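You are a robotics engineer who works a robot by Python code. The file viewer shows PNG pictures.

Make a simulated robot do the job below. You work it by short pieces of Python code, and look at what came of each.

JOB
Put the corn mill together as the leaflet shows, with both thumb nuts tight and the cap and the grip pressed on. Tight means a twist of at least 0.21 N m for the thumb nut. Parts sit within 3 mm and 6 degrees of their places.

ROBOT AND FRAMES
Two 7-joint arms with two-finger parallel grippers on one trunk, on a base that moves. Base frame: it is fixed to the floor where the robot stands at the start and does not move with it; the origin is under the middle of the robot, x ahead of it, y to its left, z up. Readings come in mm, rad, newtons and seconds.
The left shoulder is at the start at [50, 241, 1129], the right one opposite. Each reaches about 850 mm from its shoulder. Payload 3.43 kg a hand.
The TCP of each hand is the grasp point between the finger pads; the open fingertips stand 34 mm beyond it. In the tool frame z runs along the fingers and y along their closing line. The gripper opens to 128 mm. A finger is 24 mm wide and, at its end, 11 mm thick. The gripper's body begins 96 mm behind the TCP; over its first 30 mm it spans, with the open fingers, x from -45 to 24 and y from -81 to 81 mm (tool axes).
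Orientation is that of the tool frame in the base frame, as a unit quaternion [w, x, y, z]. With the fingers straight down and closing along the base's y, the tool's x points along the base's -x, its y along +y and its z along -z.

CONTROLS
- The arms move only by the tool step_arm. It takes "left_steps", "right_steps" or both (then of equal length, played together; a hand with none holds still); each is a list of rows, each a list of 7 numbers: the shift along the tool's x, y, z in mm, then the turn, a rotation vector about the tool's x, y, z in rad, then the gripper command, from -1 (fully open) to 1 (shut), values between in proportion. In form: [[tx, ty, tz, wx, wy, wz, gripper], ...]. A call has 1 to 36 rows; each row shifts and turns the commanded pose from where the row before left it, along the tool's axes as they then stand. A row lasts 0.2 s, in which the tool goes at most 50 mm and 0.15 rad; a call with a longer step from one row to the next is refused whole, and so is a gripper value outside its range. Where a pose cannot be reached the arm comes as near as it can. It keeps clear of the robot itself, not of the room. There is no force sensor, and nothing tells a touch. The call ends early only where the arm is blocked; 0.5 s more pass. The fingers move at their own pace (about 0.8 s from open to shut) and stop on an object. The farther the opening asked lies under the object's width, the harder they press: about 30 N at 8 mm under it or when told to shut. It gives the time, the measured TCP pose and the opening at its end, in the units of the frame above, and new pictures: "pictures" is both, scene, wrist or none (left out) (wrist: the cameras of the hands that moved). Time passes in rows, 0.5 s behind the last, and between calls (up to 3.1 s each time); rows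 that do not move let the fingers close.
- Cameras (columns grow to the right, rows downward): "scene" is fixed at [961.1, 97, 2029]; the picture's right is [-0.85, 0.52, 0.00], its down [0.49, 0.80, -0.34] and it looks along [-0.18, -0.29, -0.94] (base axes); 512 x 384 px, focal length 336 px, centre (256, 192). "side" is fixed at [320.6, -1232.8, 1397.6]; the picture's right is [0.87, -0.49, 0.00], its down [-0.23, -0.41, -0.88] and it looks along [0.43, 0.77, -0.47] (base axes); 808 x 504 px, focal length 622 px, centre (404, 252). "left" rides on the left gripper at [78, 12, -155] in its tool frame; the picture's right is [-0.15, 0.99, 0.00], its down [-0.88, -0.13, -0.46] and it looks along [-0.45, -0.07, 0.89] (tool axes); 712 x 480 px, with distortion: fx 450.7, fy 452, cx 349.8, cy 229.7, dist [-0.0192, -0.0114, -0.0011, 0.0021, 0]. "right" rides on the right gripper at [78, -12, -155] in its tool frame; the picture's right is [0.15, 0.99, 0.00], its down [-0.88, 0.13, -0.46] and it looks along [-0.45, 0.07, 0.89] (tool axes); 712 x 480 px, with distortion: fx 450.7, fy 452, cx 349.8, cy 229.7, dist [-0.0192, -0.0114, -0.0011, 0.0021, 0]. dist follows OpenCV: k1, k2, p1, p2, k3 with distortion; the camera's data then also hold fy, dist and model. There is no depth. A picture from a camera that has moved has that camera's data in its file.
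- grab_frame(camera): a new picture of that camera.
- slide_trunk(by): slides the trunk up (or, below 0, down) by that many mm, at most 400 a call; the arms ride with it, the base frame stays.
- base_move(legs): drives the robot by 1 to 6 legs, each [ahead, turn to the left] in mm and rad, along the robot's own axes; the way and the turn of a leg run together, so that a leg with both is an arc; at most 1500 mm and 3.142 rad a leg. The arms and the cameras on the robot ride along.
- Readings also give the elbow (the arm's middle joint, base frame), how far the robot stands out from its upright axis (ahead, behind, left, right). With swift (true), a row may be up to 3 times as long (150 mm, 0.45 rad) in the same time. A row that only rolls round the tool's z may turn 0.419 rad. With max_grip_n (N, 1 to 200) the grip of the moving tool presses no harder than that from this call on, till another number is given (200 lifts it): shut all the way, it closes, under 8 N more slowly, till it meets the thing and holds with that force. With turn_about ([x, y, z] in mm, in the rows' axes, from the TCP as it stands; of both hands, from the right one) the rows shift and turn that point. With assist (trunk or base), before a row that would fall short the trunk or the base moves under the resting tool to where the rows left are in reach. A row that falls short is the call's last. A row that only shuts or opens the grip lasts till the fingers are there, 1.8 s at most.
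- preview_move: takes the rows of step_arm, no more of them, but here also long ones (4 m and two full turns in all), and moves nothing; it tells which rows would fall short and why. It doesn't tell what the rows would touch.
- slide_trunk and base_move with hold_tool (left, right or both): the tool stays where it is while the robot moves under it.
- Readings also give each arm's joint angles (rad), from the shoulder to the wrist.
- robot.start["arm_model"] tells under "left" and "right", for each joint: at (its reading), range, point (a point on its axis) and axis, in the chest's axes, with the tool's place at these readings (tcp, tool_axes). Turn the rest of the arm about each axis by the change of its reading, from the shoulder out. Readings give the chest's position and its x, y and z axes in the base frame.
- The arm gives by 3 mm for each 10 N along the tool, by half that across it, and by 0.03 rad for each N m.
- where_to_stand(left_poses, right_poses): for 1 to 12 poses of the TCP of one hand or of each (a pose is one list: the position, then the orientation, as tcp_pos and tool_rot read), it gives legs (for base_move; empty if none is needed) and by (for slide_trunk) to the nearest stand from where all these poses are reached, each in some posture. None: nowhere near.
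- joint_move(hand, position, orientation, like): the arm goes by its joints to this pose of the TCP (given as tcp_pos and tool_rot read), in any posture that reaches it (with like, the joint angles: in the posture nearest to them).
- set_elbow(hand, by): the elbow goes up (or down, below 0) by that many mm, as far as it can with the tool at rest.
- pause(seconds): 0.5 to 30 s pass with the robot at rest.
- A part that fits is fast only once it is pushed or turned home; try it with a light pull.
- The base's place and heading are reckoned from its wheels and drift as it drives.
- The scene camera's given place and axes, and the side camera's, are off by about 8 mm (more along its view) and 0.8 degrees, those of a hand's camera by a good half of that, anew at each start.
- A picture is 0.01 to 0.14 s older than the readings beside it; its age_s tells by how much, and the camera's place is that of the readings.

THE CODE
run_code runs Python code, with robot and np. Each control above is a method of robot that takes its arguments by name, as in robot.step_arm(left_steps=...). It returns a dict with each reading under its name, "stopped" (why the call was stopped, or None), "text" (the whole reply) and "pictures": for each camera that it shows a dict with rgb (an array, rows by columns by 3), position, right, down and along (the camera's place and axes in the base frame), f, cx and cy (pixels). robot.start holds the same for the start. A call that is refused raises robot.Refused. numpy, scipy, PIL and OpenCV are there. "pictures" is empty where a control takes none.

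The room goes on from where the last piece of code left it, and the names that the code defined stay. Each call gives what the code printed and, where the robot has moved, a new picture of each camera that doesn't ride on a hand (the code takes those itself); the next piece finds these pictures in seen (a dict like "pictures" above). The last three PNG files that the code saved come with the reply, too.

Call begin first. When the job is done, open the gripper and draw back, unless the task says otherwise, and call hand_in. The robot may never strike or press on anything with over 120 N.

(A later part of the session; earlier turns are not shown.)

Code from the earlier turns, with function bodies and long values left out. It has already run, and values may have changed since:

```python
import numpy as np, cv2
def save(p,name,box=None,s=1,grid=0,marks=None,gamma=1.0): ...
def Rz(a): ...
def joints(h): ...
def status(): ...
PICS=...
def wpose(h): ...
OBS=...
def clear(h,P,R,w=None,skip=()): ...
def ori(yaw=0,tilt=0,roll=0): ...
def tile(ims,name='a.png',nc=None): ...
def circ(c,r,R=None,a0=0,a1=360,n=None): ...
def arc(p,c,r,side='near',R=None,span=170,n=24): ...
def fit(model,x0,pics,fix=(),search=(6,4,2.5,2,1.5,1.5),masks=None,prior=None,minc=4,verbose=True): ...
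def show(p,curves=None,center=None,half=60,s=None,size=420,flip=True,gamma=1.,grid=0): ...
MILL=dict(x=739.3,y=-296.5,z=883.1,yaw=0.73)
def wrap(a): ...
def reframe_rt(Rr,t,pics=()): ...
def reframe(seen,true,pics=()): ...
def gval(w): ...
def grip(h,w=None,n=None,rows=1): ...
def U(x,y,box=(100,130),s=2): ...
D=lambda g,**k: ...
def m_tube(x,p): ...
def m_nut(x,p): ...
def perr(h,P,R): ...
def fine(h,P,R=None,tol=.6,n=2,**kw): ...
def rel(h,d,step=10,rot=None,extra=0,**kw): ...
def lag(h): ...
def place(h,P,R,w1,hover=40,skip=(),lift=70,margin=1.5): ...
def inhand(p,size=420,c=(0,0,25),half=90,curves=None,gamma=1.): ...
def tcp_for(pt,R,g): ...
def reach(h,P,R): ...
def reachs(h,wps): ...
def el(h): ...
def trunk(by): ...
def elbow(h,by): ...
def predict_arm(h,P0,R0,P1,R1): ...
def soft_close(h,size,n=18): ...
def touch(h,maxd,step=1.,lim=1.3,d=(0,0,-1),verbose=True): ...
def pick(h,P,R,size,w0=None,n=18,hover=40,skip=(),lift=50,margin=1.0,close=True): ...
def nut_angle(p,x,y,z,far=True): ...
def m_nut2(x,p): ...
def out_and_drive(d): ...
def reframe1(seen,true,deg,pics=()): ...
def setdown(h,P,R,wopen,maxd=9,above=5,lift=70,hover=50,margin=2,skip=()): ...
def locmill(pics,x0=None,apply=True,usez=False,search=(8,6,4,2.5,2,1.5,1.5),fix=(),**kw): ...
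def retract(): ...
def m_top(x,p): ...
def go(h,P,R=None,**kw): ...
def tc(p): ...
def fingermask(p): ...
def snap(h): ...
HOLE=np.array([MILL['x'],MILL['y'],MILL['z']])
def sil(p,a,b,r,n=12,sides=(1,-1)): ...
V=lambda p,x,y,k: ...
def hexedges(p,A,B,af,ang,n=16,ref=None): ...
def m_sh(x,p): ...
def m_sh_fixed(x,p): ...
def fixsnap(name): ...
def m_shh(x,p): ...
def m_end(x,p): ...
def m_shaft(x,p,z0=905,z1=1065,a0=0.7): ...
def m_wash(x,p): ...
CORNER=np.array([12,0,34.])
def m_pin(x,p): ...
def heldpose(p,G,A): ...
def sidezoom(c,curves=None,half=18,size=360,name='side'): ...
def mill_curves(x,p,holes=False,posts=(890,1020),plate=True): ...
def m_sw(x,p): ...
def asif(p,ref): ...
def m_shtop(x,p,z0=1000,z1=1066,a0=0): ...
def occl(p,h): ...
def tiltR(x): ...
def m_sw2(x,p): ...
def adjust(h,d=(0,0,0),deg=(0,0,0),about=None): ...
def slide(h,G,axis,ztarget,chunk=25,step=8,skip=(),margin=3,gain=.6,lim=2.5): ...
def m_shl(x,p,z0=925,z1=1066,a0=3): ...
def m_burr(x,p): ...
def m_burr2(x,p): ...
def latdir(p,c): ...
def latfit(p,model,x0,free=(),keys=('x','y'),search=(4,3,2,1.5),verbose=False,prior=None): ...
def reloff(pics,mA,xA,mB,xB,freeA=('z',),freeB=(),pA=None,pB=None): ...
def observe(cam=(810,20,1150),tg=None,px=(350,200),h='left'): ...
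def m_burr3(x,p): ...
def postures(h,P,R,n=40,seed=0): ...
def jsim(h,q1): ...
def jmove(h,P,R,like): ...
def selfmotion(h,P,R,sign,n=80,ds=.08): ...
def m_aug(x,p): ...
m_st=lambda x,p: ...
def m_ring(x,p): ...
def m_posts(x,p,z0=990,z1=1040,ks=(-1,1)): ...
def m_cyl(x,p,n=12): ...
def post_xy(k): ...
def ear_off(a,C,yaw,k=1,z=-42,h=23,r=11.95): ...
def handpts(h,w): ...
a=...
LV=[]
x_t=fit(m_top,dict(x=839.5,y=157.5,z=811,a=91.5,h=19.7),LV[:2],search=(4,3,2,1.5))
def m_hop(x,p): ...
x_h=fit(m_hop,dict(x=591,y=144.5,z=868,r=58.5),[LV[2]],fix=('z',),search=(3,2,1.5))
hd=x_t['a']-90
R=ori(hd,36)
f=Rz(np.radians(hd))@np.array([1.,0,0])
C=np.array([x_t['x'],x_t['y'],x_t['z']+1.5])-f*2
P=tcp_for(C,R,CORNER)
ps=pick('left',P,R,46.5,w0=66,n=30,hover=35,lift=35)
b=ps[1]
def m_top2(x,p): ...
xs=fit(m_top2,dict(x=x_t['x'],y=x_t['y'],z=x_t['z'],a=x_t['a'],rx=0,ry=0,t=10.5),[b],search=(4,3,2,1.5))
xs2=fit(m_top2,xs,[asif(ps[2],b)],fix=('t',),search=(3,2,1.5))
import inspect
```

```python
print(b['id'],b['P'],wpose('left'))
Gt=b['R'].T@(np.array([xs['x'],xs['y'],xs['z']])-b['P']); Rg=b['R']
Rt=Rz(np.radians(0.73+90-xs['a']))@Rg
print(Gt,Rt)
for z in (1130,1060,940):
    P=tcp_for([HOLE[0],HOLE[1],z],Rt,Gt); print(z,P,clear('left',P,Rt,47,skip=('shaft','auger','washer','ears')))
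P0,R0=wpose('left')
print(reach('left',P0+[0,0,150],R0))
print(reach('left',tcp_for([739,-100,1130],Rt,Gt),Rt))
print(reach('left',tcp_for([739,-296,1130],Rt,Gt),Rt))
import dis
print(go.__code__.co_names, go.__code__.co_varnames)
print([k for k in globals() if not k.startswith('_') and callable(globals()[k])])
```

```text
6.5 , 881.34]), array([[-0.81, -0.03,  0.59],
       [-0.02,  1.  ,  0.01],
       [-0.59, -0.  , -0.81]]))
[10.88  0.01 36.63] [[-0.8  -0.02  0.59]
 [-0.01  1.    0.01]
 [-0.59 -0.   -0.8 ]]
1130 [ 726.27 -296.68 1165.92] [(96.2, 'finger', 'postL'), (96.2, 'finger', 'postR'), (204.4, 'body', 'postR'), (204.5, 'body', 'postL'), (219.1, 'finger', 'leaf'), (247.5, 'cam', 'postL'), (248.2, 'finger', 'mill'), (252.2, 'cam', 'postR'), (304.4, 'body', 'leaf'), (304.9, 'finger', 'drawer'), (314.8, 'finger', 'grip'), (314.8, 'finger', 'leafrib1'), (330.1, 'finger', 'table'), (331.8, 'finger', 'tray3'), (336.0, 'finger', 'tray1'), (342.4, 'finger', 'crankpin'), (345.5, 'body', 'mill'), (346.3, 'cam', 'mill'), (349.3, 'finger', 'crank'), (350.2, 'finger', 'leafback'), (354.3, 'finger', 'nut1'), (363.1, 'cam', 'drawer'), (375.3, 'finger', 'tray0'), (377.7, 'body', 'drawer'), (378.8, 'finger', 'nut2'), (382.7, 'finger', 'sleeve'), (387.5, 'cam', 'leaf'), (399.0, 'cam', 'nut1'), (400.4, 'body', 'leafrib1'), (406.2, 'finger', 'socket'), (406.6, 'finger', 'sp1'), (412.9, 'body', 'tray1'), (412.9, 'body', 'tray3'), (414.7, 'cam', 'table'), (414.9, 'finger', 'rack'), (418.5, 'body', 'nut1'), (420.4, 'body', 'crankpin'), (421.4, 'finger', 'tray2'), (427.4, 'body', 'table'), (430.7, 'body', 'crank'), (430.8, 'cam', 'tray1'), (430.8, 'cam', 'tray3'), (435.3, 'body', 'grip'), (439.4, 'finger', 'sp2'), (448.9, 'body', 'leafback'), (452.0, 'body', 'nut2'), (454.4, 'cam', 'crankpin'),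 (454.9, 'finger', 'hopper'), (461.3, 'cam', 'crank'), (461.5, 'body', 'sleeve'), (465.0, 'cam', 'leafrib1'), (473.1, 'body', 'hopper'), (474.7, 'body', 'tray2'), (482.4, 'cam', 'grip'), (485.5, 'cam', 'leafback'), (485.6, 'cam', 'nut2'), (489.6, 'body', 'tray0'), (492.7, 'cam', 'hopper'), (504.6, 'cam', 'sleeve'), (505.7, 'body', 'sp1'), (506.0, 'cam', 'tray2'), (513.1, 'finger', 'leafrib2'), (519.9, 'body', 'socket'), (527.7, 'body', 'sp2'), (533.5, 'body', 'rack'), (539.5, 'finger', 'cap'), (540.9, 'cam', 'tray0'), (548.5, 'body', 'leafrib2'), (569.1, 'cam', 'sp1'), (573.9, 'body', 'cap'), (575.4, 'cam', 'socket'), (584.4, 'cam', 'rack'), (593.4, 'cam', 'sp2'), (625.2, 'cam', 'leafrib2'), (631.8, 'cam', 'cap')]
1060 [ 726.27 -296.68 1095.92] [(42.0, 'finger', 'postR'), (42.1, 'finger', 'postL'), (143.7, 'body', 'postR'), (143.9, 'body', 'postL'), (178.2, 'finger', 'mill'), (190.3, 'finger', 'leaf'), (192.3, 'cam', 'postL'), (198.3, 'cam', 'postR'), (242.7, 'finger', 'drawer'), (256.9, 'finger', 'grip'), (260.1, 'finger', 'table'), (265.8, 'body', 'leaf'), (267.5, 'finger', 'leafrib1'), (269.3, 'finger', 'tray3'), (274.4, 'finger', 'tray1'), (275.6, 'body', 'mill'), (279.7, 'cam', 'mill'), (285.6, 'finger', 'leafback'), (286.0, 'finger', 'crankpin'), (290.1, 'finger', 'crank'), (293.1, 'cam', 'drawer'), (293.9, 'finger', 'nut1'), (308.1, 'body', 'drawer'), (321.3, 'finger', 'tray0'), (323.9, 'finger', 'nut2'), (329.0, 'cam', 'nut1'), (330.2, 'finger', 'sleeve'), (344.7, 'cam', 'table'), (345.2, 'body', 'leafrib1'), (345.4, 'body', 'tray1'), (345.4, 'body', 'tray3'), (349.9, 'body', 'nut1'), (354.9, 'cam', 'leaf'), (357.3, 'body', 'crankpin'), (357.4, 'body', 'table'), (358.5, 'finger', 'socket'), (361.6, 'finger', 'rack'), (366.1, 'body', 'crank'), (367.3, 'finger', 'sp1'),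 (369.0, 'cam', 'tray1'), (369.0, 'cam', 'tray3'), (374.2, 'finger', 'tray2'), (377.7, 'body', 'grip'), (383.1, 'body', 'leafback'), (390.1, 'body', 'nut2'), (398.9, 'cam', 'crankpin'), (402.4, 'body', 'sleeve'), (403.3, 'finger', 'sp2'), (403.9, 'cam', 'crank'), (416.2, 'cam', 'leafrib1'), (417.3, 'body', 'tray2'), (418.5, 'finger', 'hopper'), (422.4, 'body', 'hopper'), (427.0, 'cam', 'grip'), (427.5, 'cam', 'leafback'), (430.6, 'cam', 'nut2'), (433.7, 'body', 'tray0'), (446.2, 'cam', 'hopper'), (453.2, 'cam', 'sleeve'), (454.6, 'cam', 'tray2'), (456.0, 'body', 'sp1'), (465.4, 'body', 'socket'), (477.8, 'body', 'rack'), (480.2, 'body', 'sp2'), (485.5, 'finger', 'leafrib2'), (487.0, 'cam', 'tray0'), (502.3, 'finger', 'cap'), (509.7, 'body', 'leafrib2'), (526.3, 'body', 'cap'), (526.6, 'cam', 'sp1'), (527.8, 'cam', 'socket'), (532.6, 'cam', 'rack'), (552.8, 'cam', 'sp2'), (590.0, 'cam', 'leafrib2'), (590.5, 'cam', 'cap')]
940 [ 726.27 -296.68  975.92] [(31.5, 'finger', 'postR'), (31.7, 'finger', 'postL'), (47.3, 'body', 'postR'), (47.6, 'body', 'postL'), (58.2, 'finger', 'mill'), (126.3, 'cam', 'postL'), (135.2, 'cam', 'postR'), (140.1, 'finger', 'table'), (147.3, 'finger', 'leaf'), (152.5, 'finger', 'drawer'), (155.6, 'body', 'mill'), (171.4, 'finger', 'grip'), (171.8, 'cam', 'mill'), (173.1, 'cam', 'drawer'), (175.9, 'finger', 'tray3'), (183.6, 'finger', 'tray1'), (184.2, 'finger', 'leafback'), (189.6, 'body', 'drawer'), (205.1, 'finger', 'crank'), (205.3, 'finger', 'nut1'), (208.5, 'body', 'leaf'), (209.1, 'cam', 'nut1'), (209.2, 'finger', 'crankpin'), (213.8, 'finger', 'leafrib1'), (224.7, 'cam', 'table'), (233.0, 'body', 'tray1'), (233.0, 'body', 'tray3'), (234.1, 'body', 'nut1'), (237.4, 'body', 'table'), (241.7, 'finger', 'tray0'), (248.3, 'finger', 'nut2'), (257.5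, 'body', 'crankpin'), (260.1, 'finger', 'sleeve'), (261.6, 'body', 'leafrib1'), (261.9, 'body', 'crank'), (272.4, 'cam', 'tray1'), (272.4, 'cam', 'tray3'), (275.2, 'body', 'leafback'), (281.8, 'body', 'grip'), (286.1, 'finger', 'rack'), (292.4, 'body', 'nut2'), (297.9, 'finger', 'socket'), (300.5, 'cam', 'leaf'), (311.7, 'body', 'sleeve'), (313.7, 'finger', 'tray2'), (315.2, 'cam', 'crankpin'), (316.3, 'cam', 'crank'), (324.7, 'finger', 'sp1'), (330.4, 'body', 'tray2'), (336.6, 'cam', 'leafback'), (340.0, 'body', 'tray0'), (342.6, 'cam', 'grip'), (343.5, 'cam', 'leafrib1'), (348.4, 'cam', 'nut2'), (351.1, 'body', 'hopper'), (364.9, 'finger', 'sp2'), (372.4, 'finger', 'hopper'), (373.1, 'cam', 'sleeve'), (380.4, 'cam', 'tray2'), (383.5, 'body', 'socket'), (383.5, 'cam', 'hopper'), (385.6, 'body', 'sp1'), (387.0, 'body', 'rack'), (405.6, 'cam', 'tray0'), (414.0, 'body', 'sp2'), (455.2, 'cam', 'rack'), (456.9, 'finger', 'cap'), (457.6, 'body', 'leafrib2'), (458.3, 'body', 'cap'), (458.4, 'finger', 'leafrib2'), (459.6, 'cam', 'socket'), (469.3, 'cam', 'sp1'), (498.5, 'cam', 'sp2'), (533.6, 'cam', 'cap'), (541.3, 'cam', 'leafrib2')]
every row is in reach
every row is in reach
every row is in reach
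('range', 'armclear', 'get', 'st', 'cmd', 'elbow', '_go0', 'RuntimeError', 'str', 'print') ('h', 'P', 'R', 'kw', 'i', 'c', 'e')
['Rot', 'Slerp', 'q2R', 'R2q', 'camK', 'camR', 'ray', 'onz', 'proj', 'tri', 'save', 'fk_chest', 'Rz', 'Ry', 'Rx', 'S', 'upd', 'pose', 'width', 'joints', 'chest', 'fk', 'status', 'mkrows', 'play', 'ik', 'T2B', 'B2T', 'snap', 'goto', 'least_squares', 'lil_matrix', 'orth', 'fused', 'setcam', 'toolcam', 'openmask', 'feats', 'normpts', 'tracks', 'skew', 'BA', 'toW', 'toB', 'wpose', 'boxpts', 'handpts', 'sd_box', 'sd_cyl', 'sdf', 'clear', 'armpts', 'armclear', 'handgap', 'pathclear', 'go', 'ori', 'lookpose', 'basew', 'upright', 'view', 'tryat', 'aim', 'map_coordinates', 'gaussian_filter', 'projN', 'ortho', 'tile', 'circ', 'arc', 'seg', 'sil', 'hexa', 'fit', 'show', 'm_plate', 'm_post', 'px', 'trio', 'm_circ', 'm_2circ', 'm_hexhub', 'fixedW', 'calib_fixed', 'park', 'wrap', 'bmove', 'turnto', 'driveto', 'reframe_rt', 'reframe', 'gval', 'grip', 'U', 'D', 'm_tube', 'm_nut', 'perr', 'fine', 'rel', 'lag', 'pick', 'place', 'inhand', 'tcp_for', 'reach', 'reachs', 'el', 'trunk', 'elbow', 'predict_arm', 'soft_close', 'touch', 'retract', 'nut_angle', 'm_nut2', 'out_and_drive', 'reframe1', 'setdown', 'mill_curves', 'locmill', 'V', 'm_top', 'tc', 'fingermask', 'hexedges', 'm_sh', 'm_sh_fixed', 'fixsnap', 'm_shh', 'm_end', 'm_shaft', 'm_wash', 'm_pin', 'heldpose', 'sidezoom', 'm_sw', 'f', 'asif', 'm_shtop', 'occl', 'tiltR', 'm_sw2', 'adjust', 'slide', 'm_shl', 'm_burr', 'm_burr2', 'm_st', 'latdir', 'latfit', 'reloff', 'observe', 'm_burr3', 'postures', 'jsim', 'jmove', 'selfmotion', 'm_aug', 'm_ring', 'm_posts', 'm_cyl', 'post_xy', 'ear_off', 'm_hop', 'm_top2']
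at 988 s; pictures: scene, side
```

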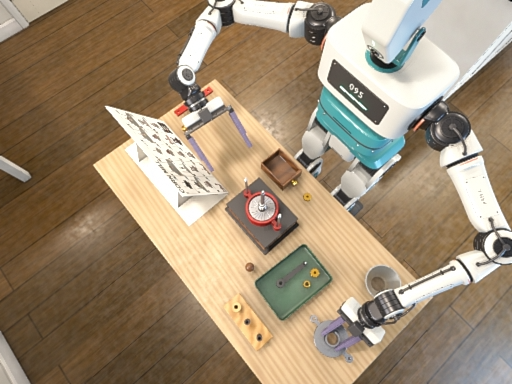

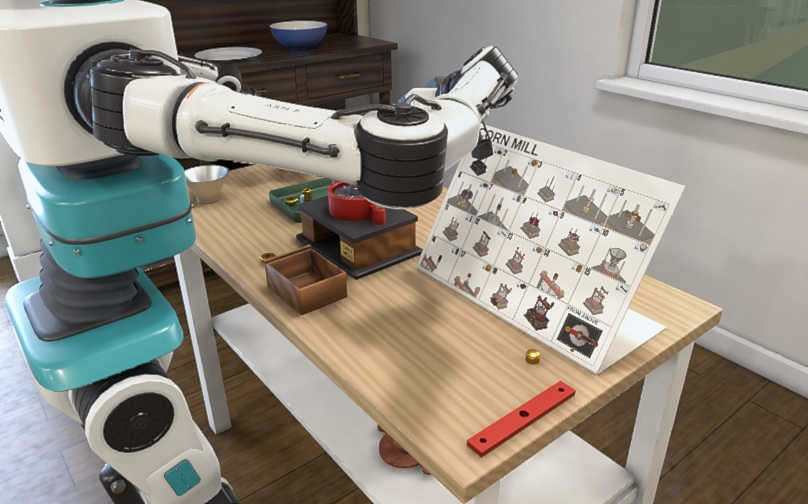

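```python
P0,R0=wpose('left')
go('left',P0+[0,0,120],R0)
go('left',tcp_for([790,60,1110],Rt,Gt),Rt)
go('left',tcp_for([745,-120,1125],Rt,Gt),Rt)
status(); print(wpose('right'))
```

```text
left [843.1, 58.0, 1162.6] [0.315, 0.004, 0.949, -0.003] w 47.3 q [1.614, 0.838, -1.148, 2.152, 1.218, -1.747, 1.21] el [634.7, 330.3, 1240.7]
right [839.6, -294.3, 1085.5] [0.321, -0.547, 0.693, 0.343] w 127.4 q [1.358, 1.066, -1.309, 1.655, 2.316, -1.112, -0.958] el [556.8, -628.2, 1197.2]
base [350.5, -124.3, -0.017] chest [354.2, -122.6, 1223.9] trunk [-394.0, 7.0] out [571.0, 280.0, 527.0, 569.0] t 993.6
(array([ 734.7 , -473.72, 1085.06]), array([[-0.18, -0.98,  0.05],
       [-0.54,  0.14,  0.83],
       [-0.82,  0.13, -0.56]]))
at 994 s; pictures: scene, side
```

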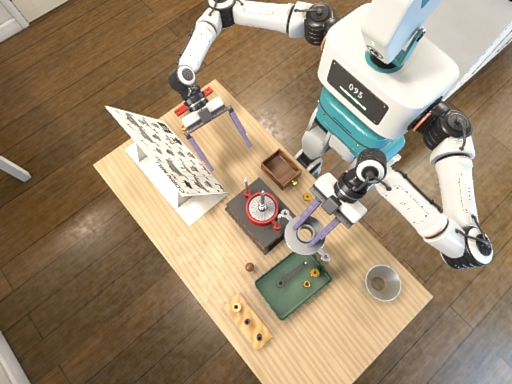

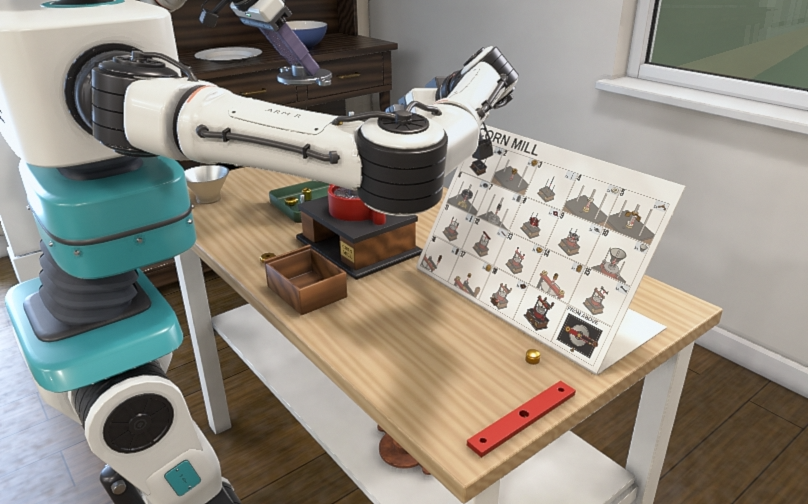

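```python
go('left',tcp_for([HOLE[0],HOLE[1],1115],Rt,Gt),Rt)
fine('left',tcp_for([HOLE[0],HOLE[1],1115],Rt,Gt),Rt,n=1)
a=snap('left'); c=snap('right'); status()
save(a['rgb'],'a.png') if False else None
from PIL import Image
Image.fromarray(a['rgb']).save('a.png'); Image.fromarray(c['rgb']).save('b.png')
```

```text
left [834.2, -116.0, 1150.1] [0.313, 0.003, 0.95, -0.001] w 47.3 q [1.772, 0.29, -1.391, 1.908, 1.187, -1.752, 1.557] el [706.5, 178.7, 1286.4]
right [839.6, -294.5, 1085.4] [0.321, -0.547, 0.693, 0.343] w 127.4 q [1.354, 1.066, -1.309, 1.655, 2.314, -1.108, -0.962] el [557.3, -630.5, 1197.0]
base [350.5, -124.2, -0.017] chest [353.2, -123.4, 1226.3] trunk [-394.0, 7.0] out [571.0, 280.0, 366.0, 569.0] t 997.9
at 998 s; pictures: scene, side, a.png, b.png
```

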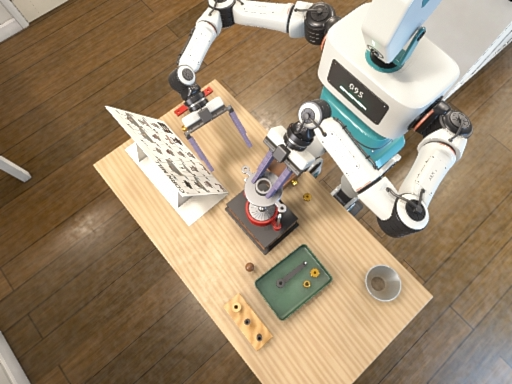

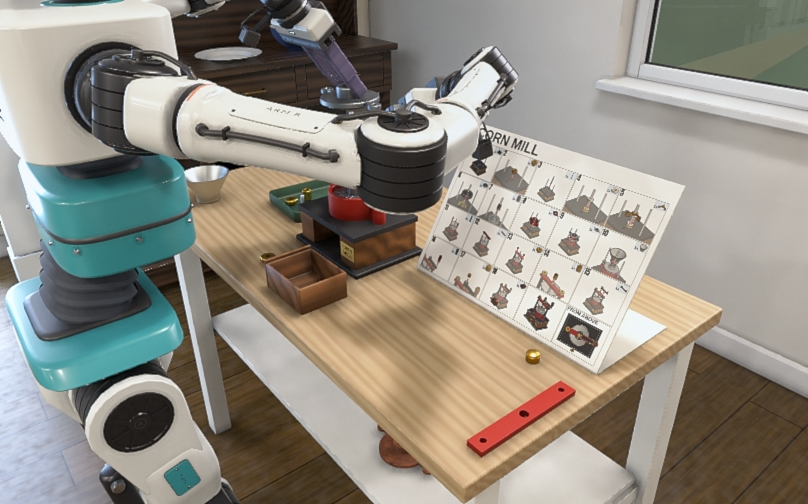

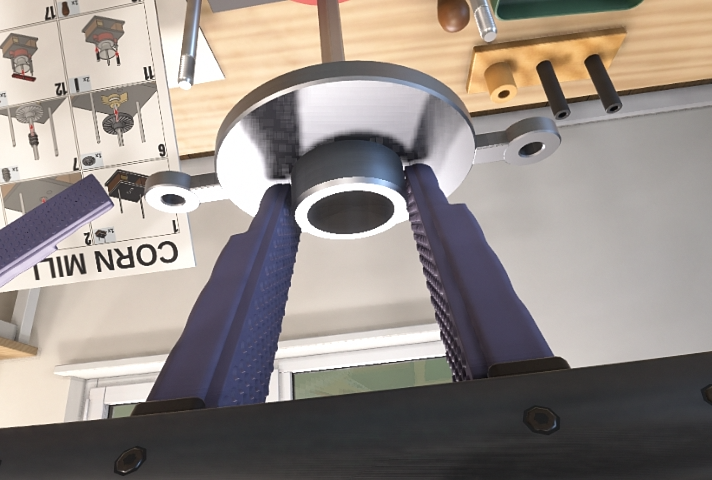

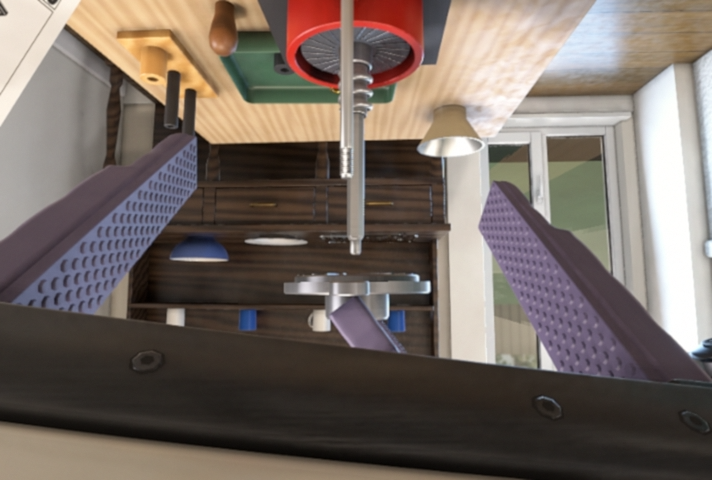

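```python
SK=('shaft','auger','washer','ears')
go('left',tcp_for([HOLE[0],HOLE[1],1062],Rt,Gt),Rt,skip=SK,step=15)
fine('left',tcp_for([HOLE[0],HOLE[1],1062],Rt,Gt),Rt,n=1,skip=SK)
a=snap('left'); c=snap('right')
C=a['P']+a['R']@Gt; print(C)
x0=dict(x=C[0],y=C[1],z=C[2],a=90.73,rx=0,ry=0,t=8.)
x1=fit(m_top2,x0,[a],fix=('rx','ry','z'))
print(x1)
xp=fit(m_posts,dict(x=MILL['x'],y=MILL['y'],yaw=MILL['yaw']),[a],fix=('yaw',))
print(xp)
tile([show(a,m_top2(x1,a)+m_posts(xp,a),center=C,half=110,size=800),show(c,m_top2(x1,c)+m_posts(xp,c),center=C,half=75,size=800)])
```

```text
[ 739.36 -295.87 1062.11]
x=739.10 y=-295.90 z=1062.11 a=90.85 rx=0.00 ry=0.00 t=7.53 | inl 96/104 rms 0.45
{'x': 739.1012271076838, 'y': -295.8974777002921, 'z': 1062.1139461567775, 'a': 90.84502298116458, 'rx': 0.0, 'ry': 0.0, 't': 7.529594066554419}
x=740.13 y=-296.29 yaw=0.73 | inl 77/80 rms 0.37
{'x': 740.1298158527666, 'y': -296.28738810923517, 'yaw': 0.73}
at 1000 s; pictures: scene, side, a.png
```

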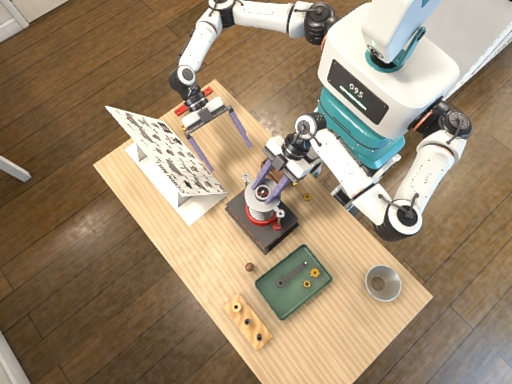

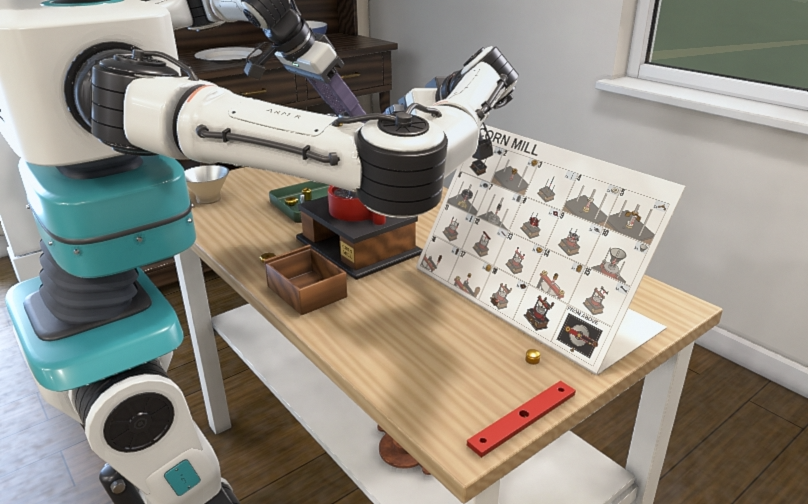

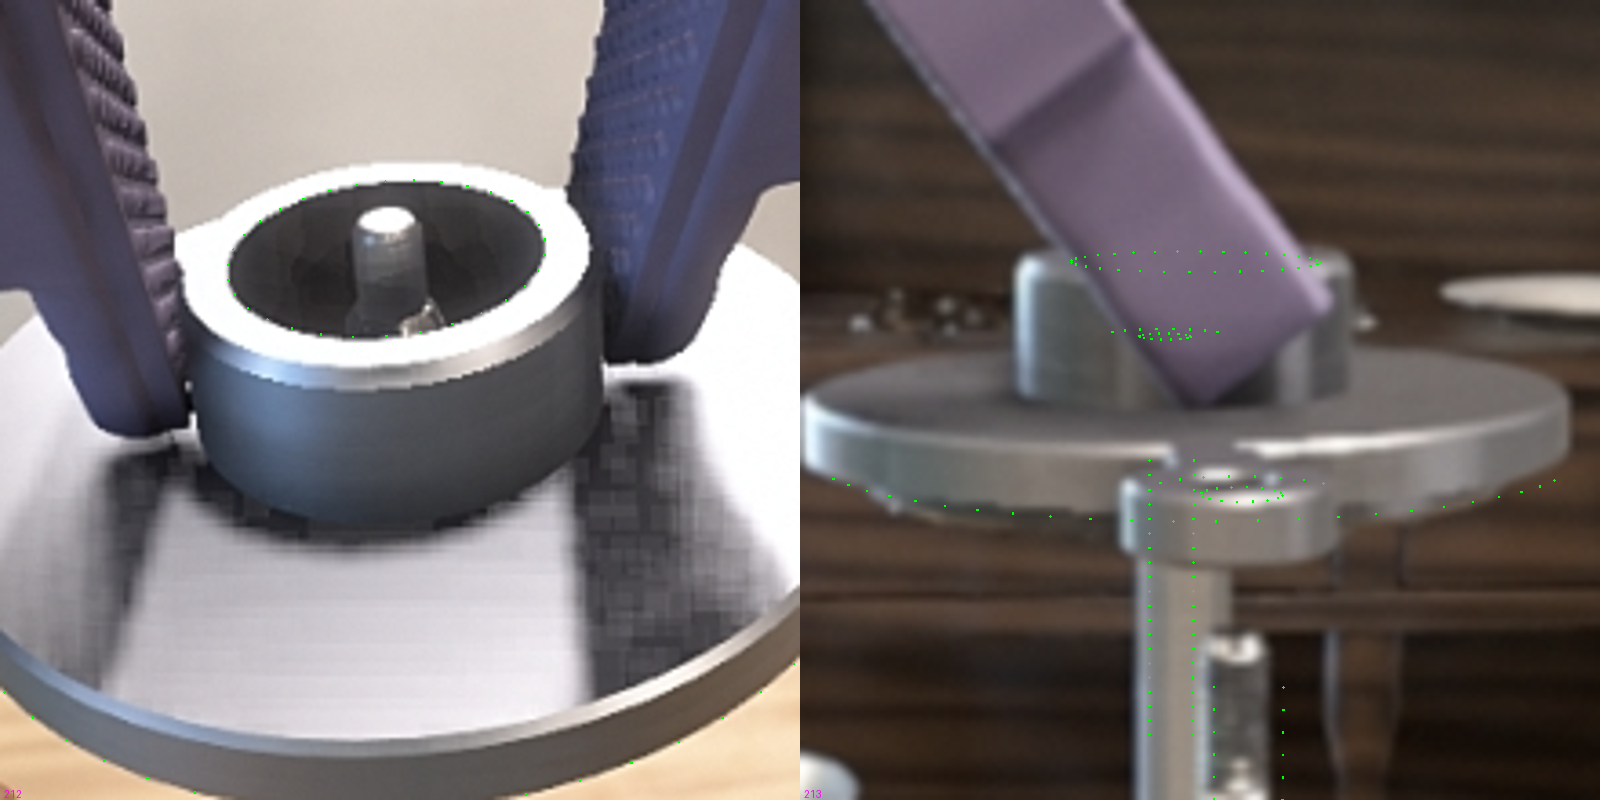

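```python
rel('left',[1.0,-0.4,-7.5],5)
def chk_top():
    global a,c,C,x1,xp
    a=snap('left'); c=snap('right')
    C=a['P']+a['R']@Gt; print(C)
    x1=fit(m_top2,dict(x=C[0],y=C[1],z=C[2],a=90.73,rx=0,ry=0,t=7.6),[a],fix=('rx','ry','z'))
    xp=fit(m_posts,dict(x=MILL['x'],y=MILL['y'],yaw=MILL['yaw']),[a],fix=('yaw',))
    print('own',xp['x']-x1['x'],xp['y']-x1['y'])
    l,o,ea,po=ear_off(c,C,0.73,k=-1,z=-7,h=6); print('obs',l,o,ea['r'],po['r'])
    e=lambda k:C+[0,78*k,-8]
    tile([show(a,None,center=e(1),half=50,size=500),show(a,None,center=e(-1),half=50,size=500),show(c,m_cyl(ea,c)+m_cyl(po,c),center=e(-1),half=35,size=500)])
chk_top()
```

```text
[ 740.41 -296.97 1055.87]
x=740.18 y=-296.99 z=1055.87 a=90.86 rx=0.00 ry=0.00 t=7.63 | inl 93/104 rms 0.45
x=740.02 y=-296.74 yaw=0.73 | inl 79/80 rms 0.40
own -0.16462030270793093 0.24635690757918383
obs [-1.    0.07] 1.0090103011607836 12.119484910976988 3.7350758811681315
at 1001 s; pictures: scene, side, a.png
```

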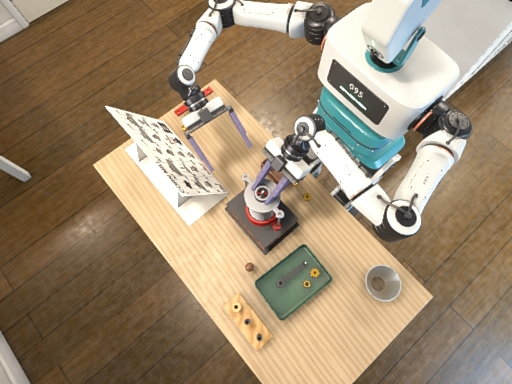

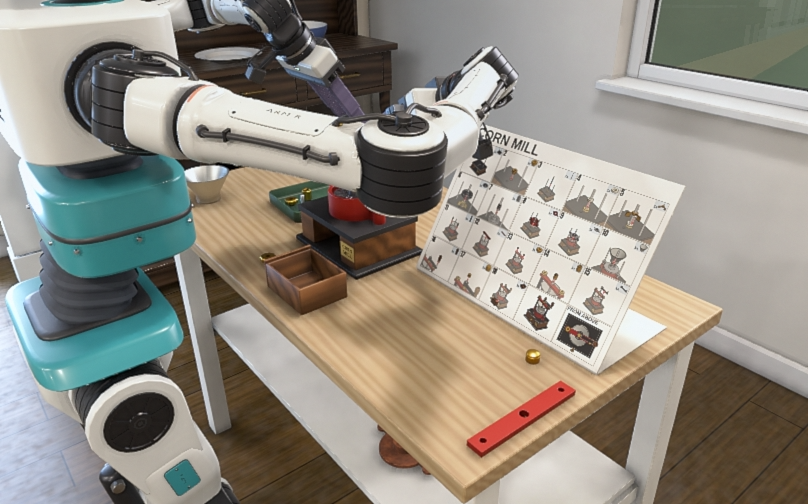

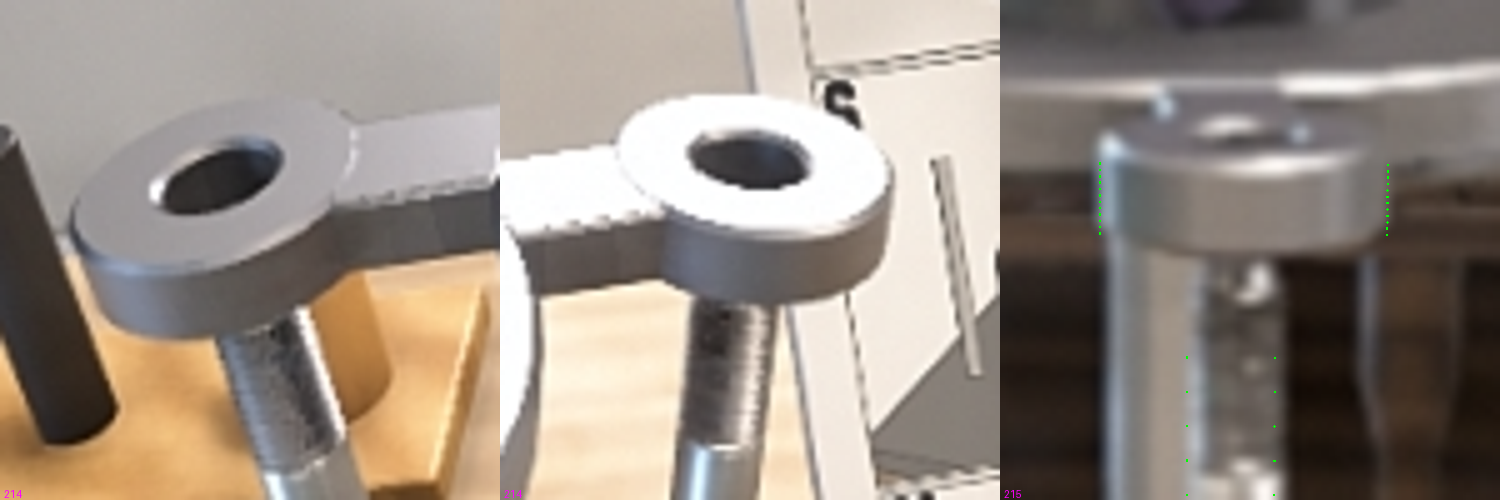

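```python
r=touch('left',14,1.5); print(r, wpose('left')[0]+wpose('left')[1]@Gt)
a=snap('left'); c=snap('right'); C=a['P']+a['R']@Gt
e=lambda k:C+[0,78*k,-8]
tile([show(a,None,center=e(1),half=50,size=500),show(a,None,center=e(-1),half=50,size=500),show(c,None,center=e(-1),half=35,size=500)])
```

```text
touch [(1.5, -1.0), (3.0, -0.8), (4.5, -0.6), (6.0, -1.2), (7.5, -0.5), (9.0, 0.1), (10.5, -0.2), (12.0, -0.7), (13.5, -0.9), (14.0, -0.3)] free pos [ 727.56 -297.21 1077.83]
False [ 740.58 -297.   1041.91]
at 1006 s; pictures: scene, side, a.png
```

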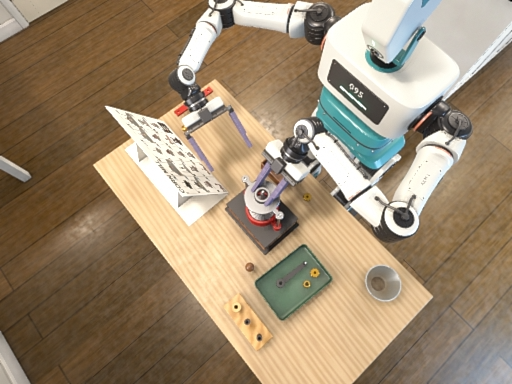

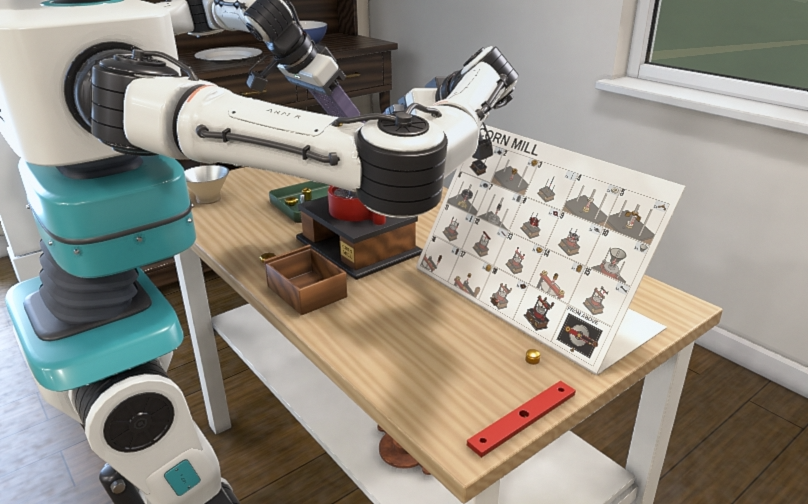

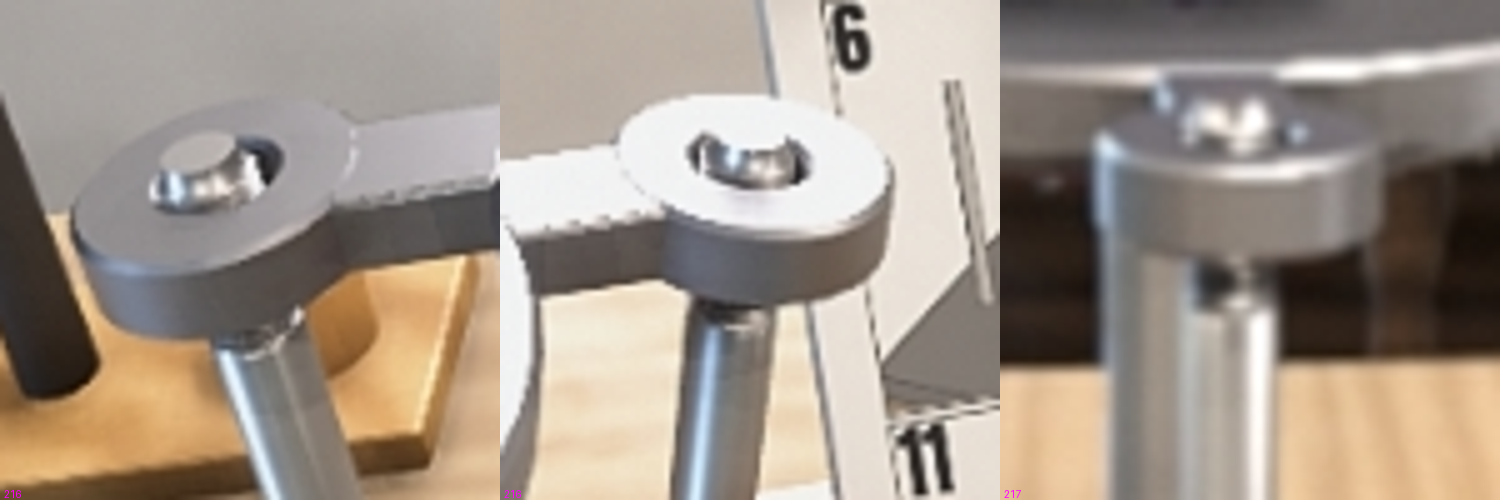

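```python
r=slide('left',Gt,(740.2,-296.8),944,skip=SK); print(r)
a=snap('left'); c=snap('right'); C=a['P']+a['R']@Gt; print(C)
tile([show(a,None,center=C,half=220,size=700),show(c,None,center=C,half=110,size=700)])
```

```text
clear (30.5, 'finger', 'postR', np.float64(0.75))
[[0.2, 0.1, -0.5], [1.1, 0.3, -0.4], [1.2, -0.1, -0.6], [0.1, -0.6, 0.7]]
[ 740.34 -297.39  944.71]
[ 740.21 -297.    944.49]
at 1011 s; pictures: scene, side, a.png
```

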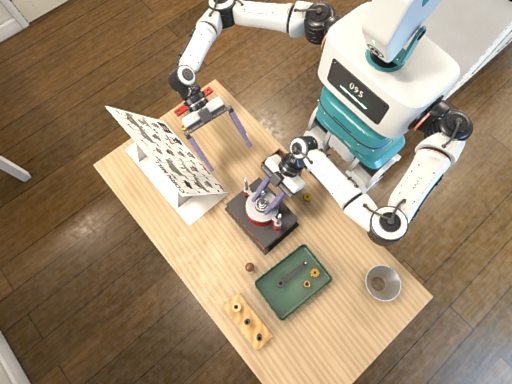

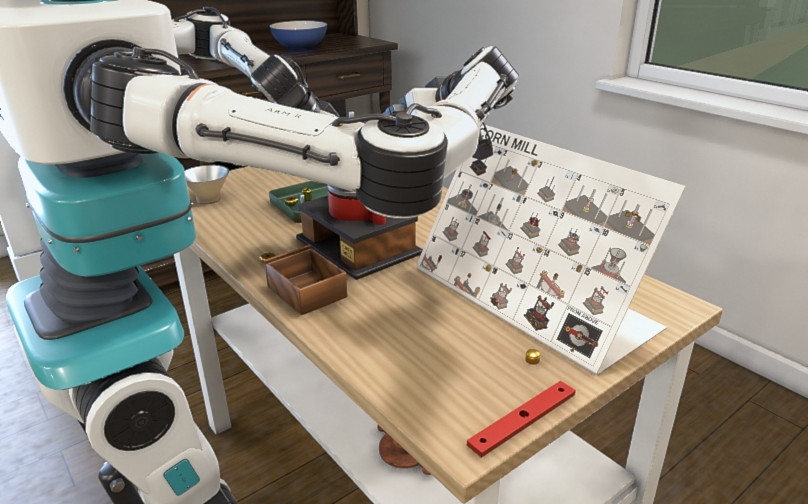

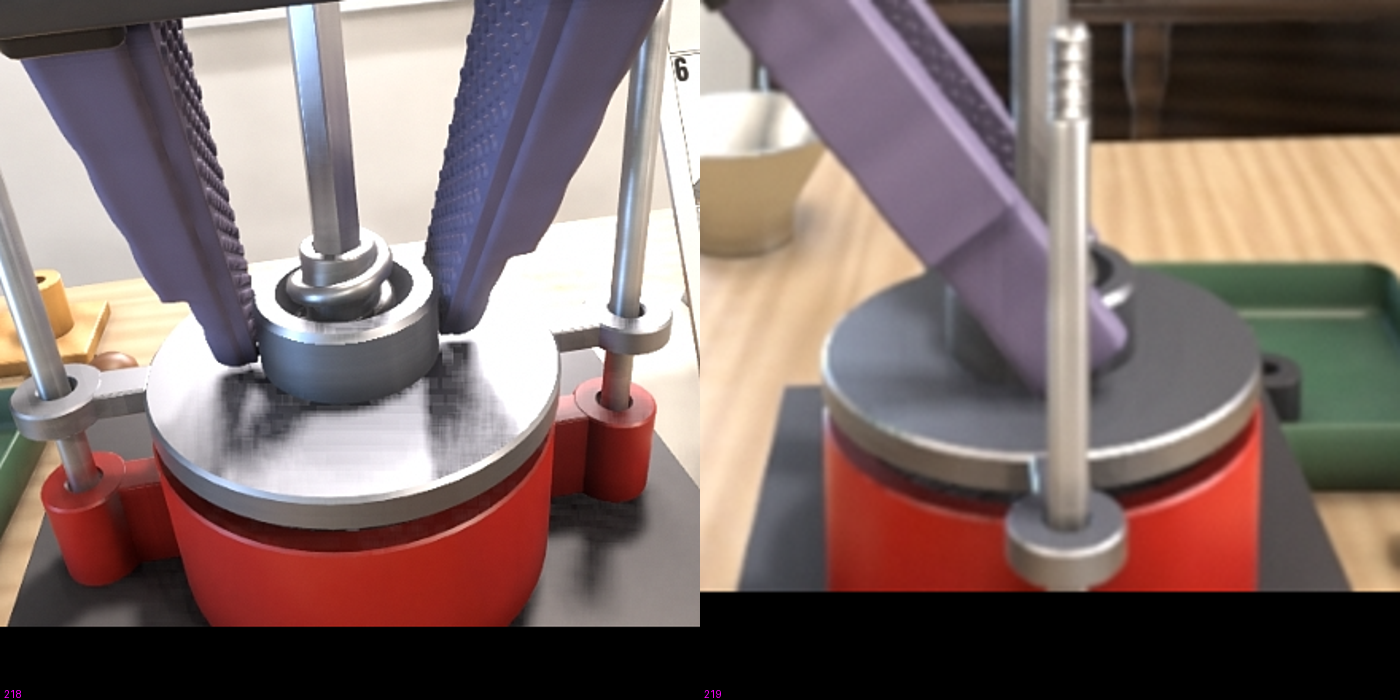

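```python
r=touch('left',14,1.2); print(r, wpose('left')[0]+wpose('left')[1]@Gt)
a=snap('left'); c=snap('right'); C=a['P']+a['R']@Gt; print(C)
tile([show(a,None,center=C,half=220,size=700),show(c,None,center=C,half=110,size=700)])
```

```text
touch [(1.2, -0.0), (2.4, -0.4), (3.6, -0.6), (4.8, -1.0), (6.0, -0.8), (7.2, -0.2), (8.4, 0.9), (9.6, 2.0)] HIT pos [ 726.21 -297.5   973.01]
True [ 739.37 -297.26  937.14]
[ 739.36 -297.22  937.1 ]
at 1014 s; pictures: scene, side, a.png
```

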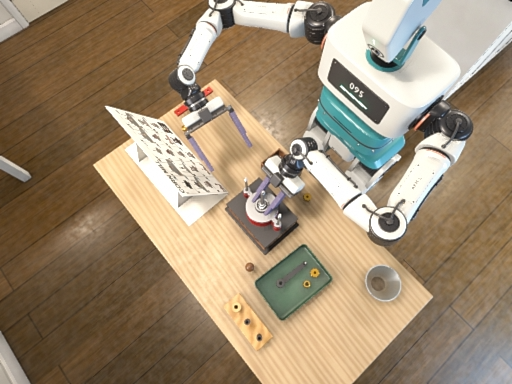

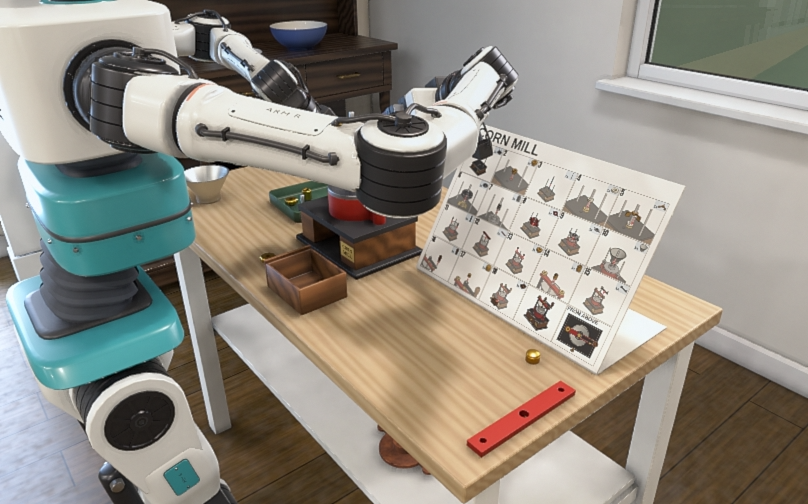

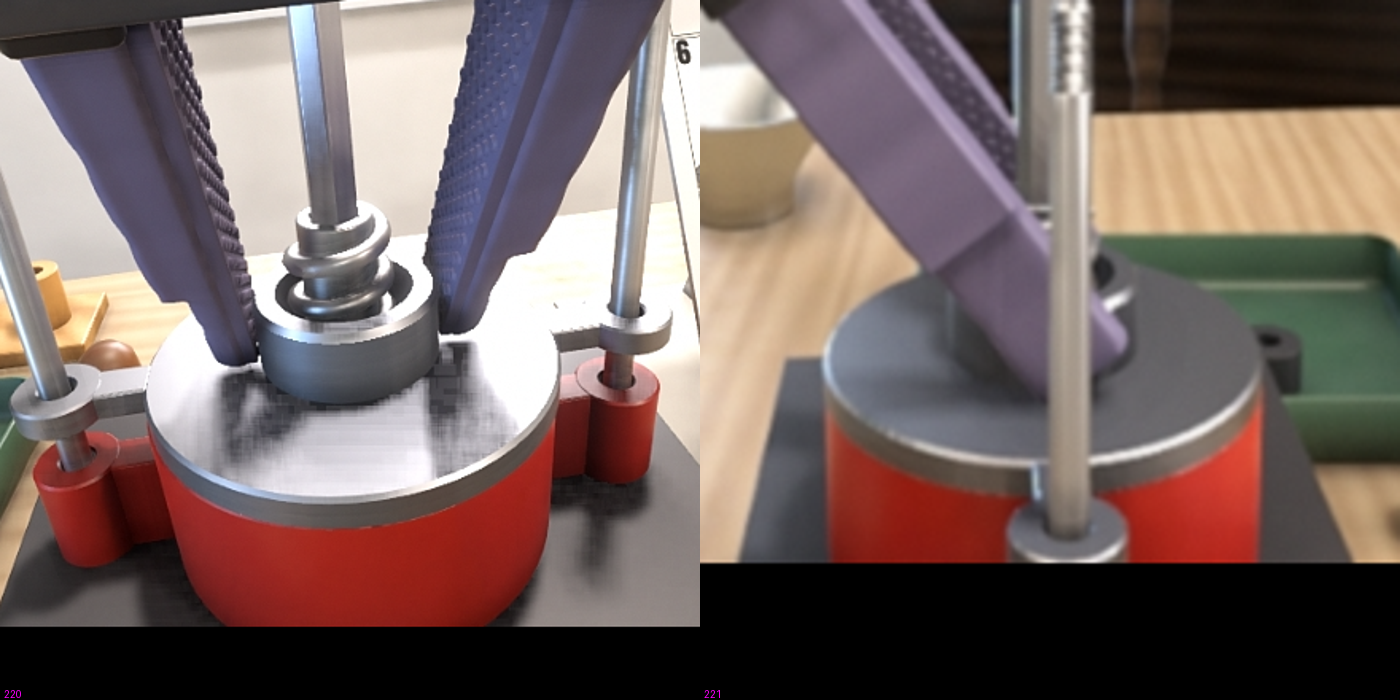

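```python
rel('left',[0,0,1.8],2); grip('left',None,6); grip('left',66)
rel('left',[-10,0,14],7); rel('left',[-70,0,60],20)
a=snap('left'); c=snap('right')
xt=fit(m_top2,dict(x=HOLE[0],y=HOLE[1],z=936.5,a=90.73,rx=0,ry=0,t=7.6),[a,c],fix=('rx','ry','t'))
locmill([a,c],apply=False,posts=(950,1020))
tile([show(a,m_top2(xt,a),center=[739,-296,937],half=170,size=700),show(c,m_top2(xt,c),center=[739,-296,937],half=110,size=700)])
OBS['washer']=('cyl',739.3,-296.5,883,937,55); OBS['neck']=('cyl',739.3,-296.5,930,957,24); OBS['ears']=('box',(739.3,-296.5,910),(12,90,27))
```

```text
x=738.57 y=-296.40 z=937.48 a=91.08 rx=0.00 ry=0.00 t=7.60 | inl 149/208 rms 0.52
x=739.22 y=-296.34 z=883.92 yaw=0.48 | inl 134/352 rms 0.48
at 1019 s; pictures: scene, side, a.png
```

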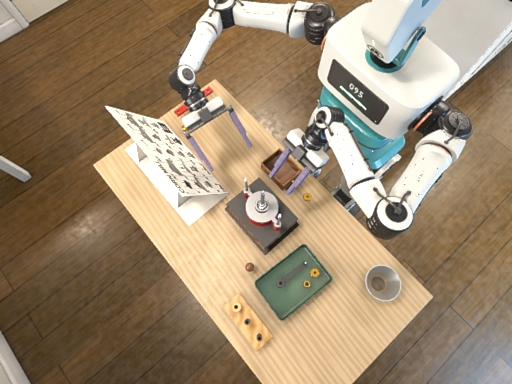

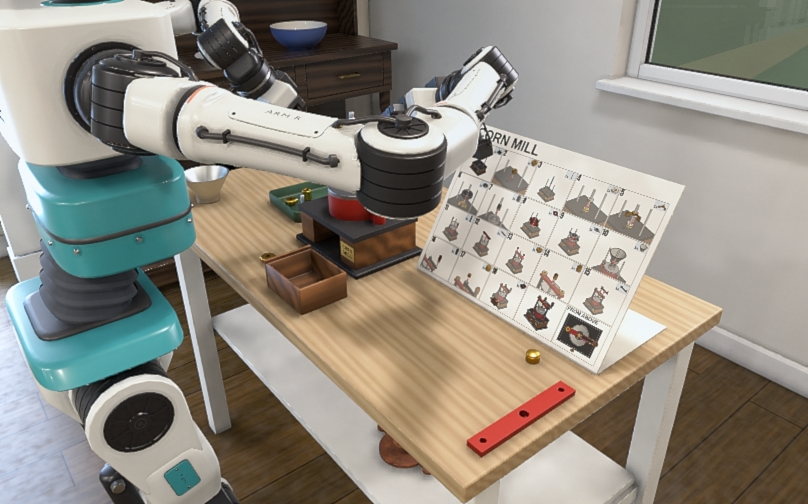

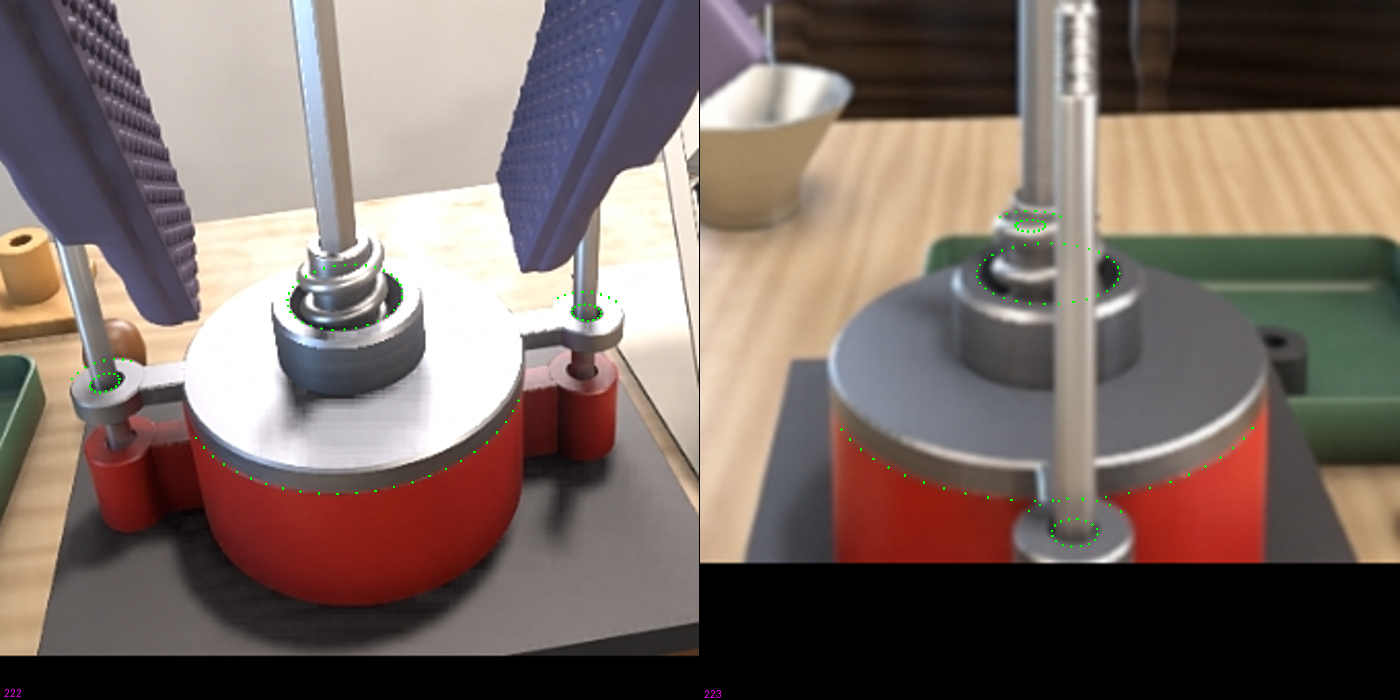

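```python
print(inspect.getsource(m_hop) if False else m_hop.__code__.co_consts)
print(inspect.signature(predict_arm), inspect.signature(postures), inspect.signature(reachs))
for hd,t in [(-90,0),(-90,15),(-90,30),(-60,15),(-45,15)]:
    R=ori(hd,t)
    print(hd,t,'hopper',reach('left',[591.5,145,885],R)[:100],'| mill hi',reach('left',[739,-296,1180],R)[:100],'| mill lo',reach('left',[739,-296,1015],R)[:100])
status()
```

```text
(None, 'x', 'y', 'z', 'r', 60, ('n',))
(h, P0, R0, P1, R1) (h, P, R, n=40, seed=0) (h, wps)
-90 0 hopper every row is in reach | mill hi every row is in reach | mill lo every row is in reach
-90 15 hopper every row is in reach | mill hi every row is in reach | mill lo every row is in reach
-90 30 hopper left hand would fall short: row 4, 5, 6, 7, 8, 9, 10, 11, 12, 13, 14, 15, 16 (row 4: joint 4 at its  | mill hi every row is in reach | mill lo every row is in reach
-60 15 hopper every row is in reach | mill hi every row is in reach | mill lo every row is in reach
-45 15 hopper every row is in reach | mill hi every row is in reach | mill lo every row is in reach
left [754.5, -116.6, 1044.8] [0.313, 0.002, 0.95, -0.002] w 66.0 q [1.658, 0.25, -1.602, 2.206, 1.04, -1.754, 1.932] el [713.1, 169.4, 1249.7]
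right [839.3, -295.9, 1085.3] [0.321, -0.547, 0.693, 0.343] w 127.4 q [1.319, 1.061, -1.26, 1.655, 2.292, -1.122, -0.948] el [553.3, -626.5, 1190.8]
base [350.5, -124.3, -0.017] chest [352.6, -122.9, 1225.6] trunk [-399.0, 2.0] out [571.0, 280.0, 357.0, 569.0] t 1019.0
at 1019 s; pictures: scene, side
```

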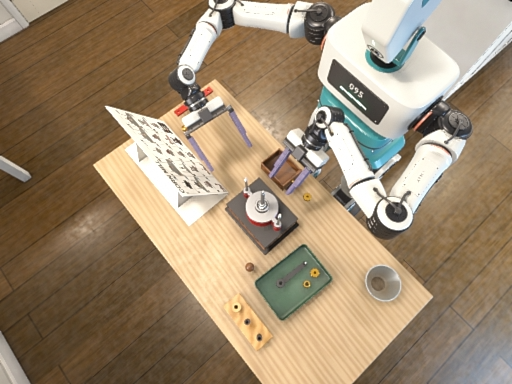

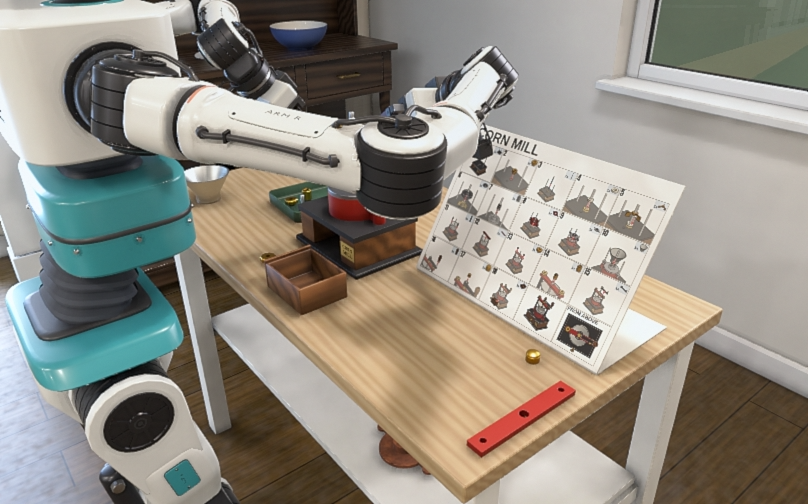

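```python
grip('left',128)
go('left',[640,-140,1050],ori(0,20))
go('left',[650,130,1000],ori(0,8))
h1=snap('left')
go('left',[592,145,940],ori(0,8))
h2=snap('left'); status()
Image.fromarray(h1['rgb']).save('a.png'); Image.fromarray(h2['rgb']).save('b.png')
```

```text
left [711.3, 327.0, 940.4] [0.07, 0.009, 0.998, -0.001] w 127.5 q [1.361, 1.684, -1.555, 2.068, 1.445, -1.262, 0.405] el [398.2, 428.2, 1230.4]
right [838.8, -295.9, 1085.1] [0.321, -0.547, 0.693, 0.343] w 127.4 q [1.318, 1.061, -1.26, 1.655, 2.292, -1.122, -0.949] el [557.6, -629.3, 1186.5]
base [350.5, -124.2, -0.017] chest [353.1, -122.4, 1225.1] trunk [-399.0, 2.0] out [570.0, 280.0, 609.0, 569.0] t 1026.4
at 1026 s; pictures: scene, side, a.png, b.png
```

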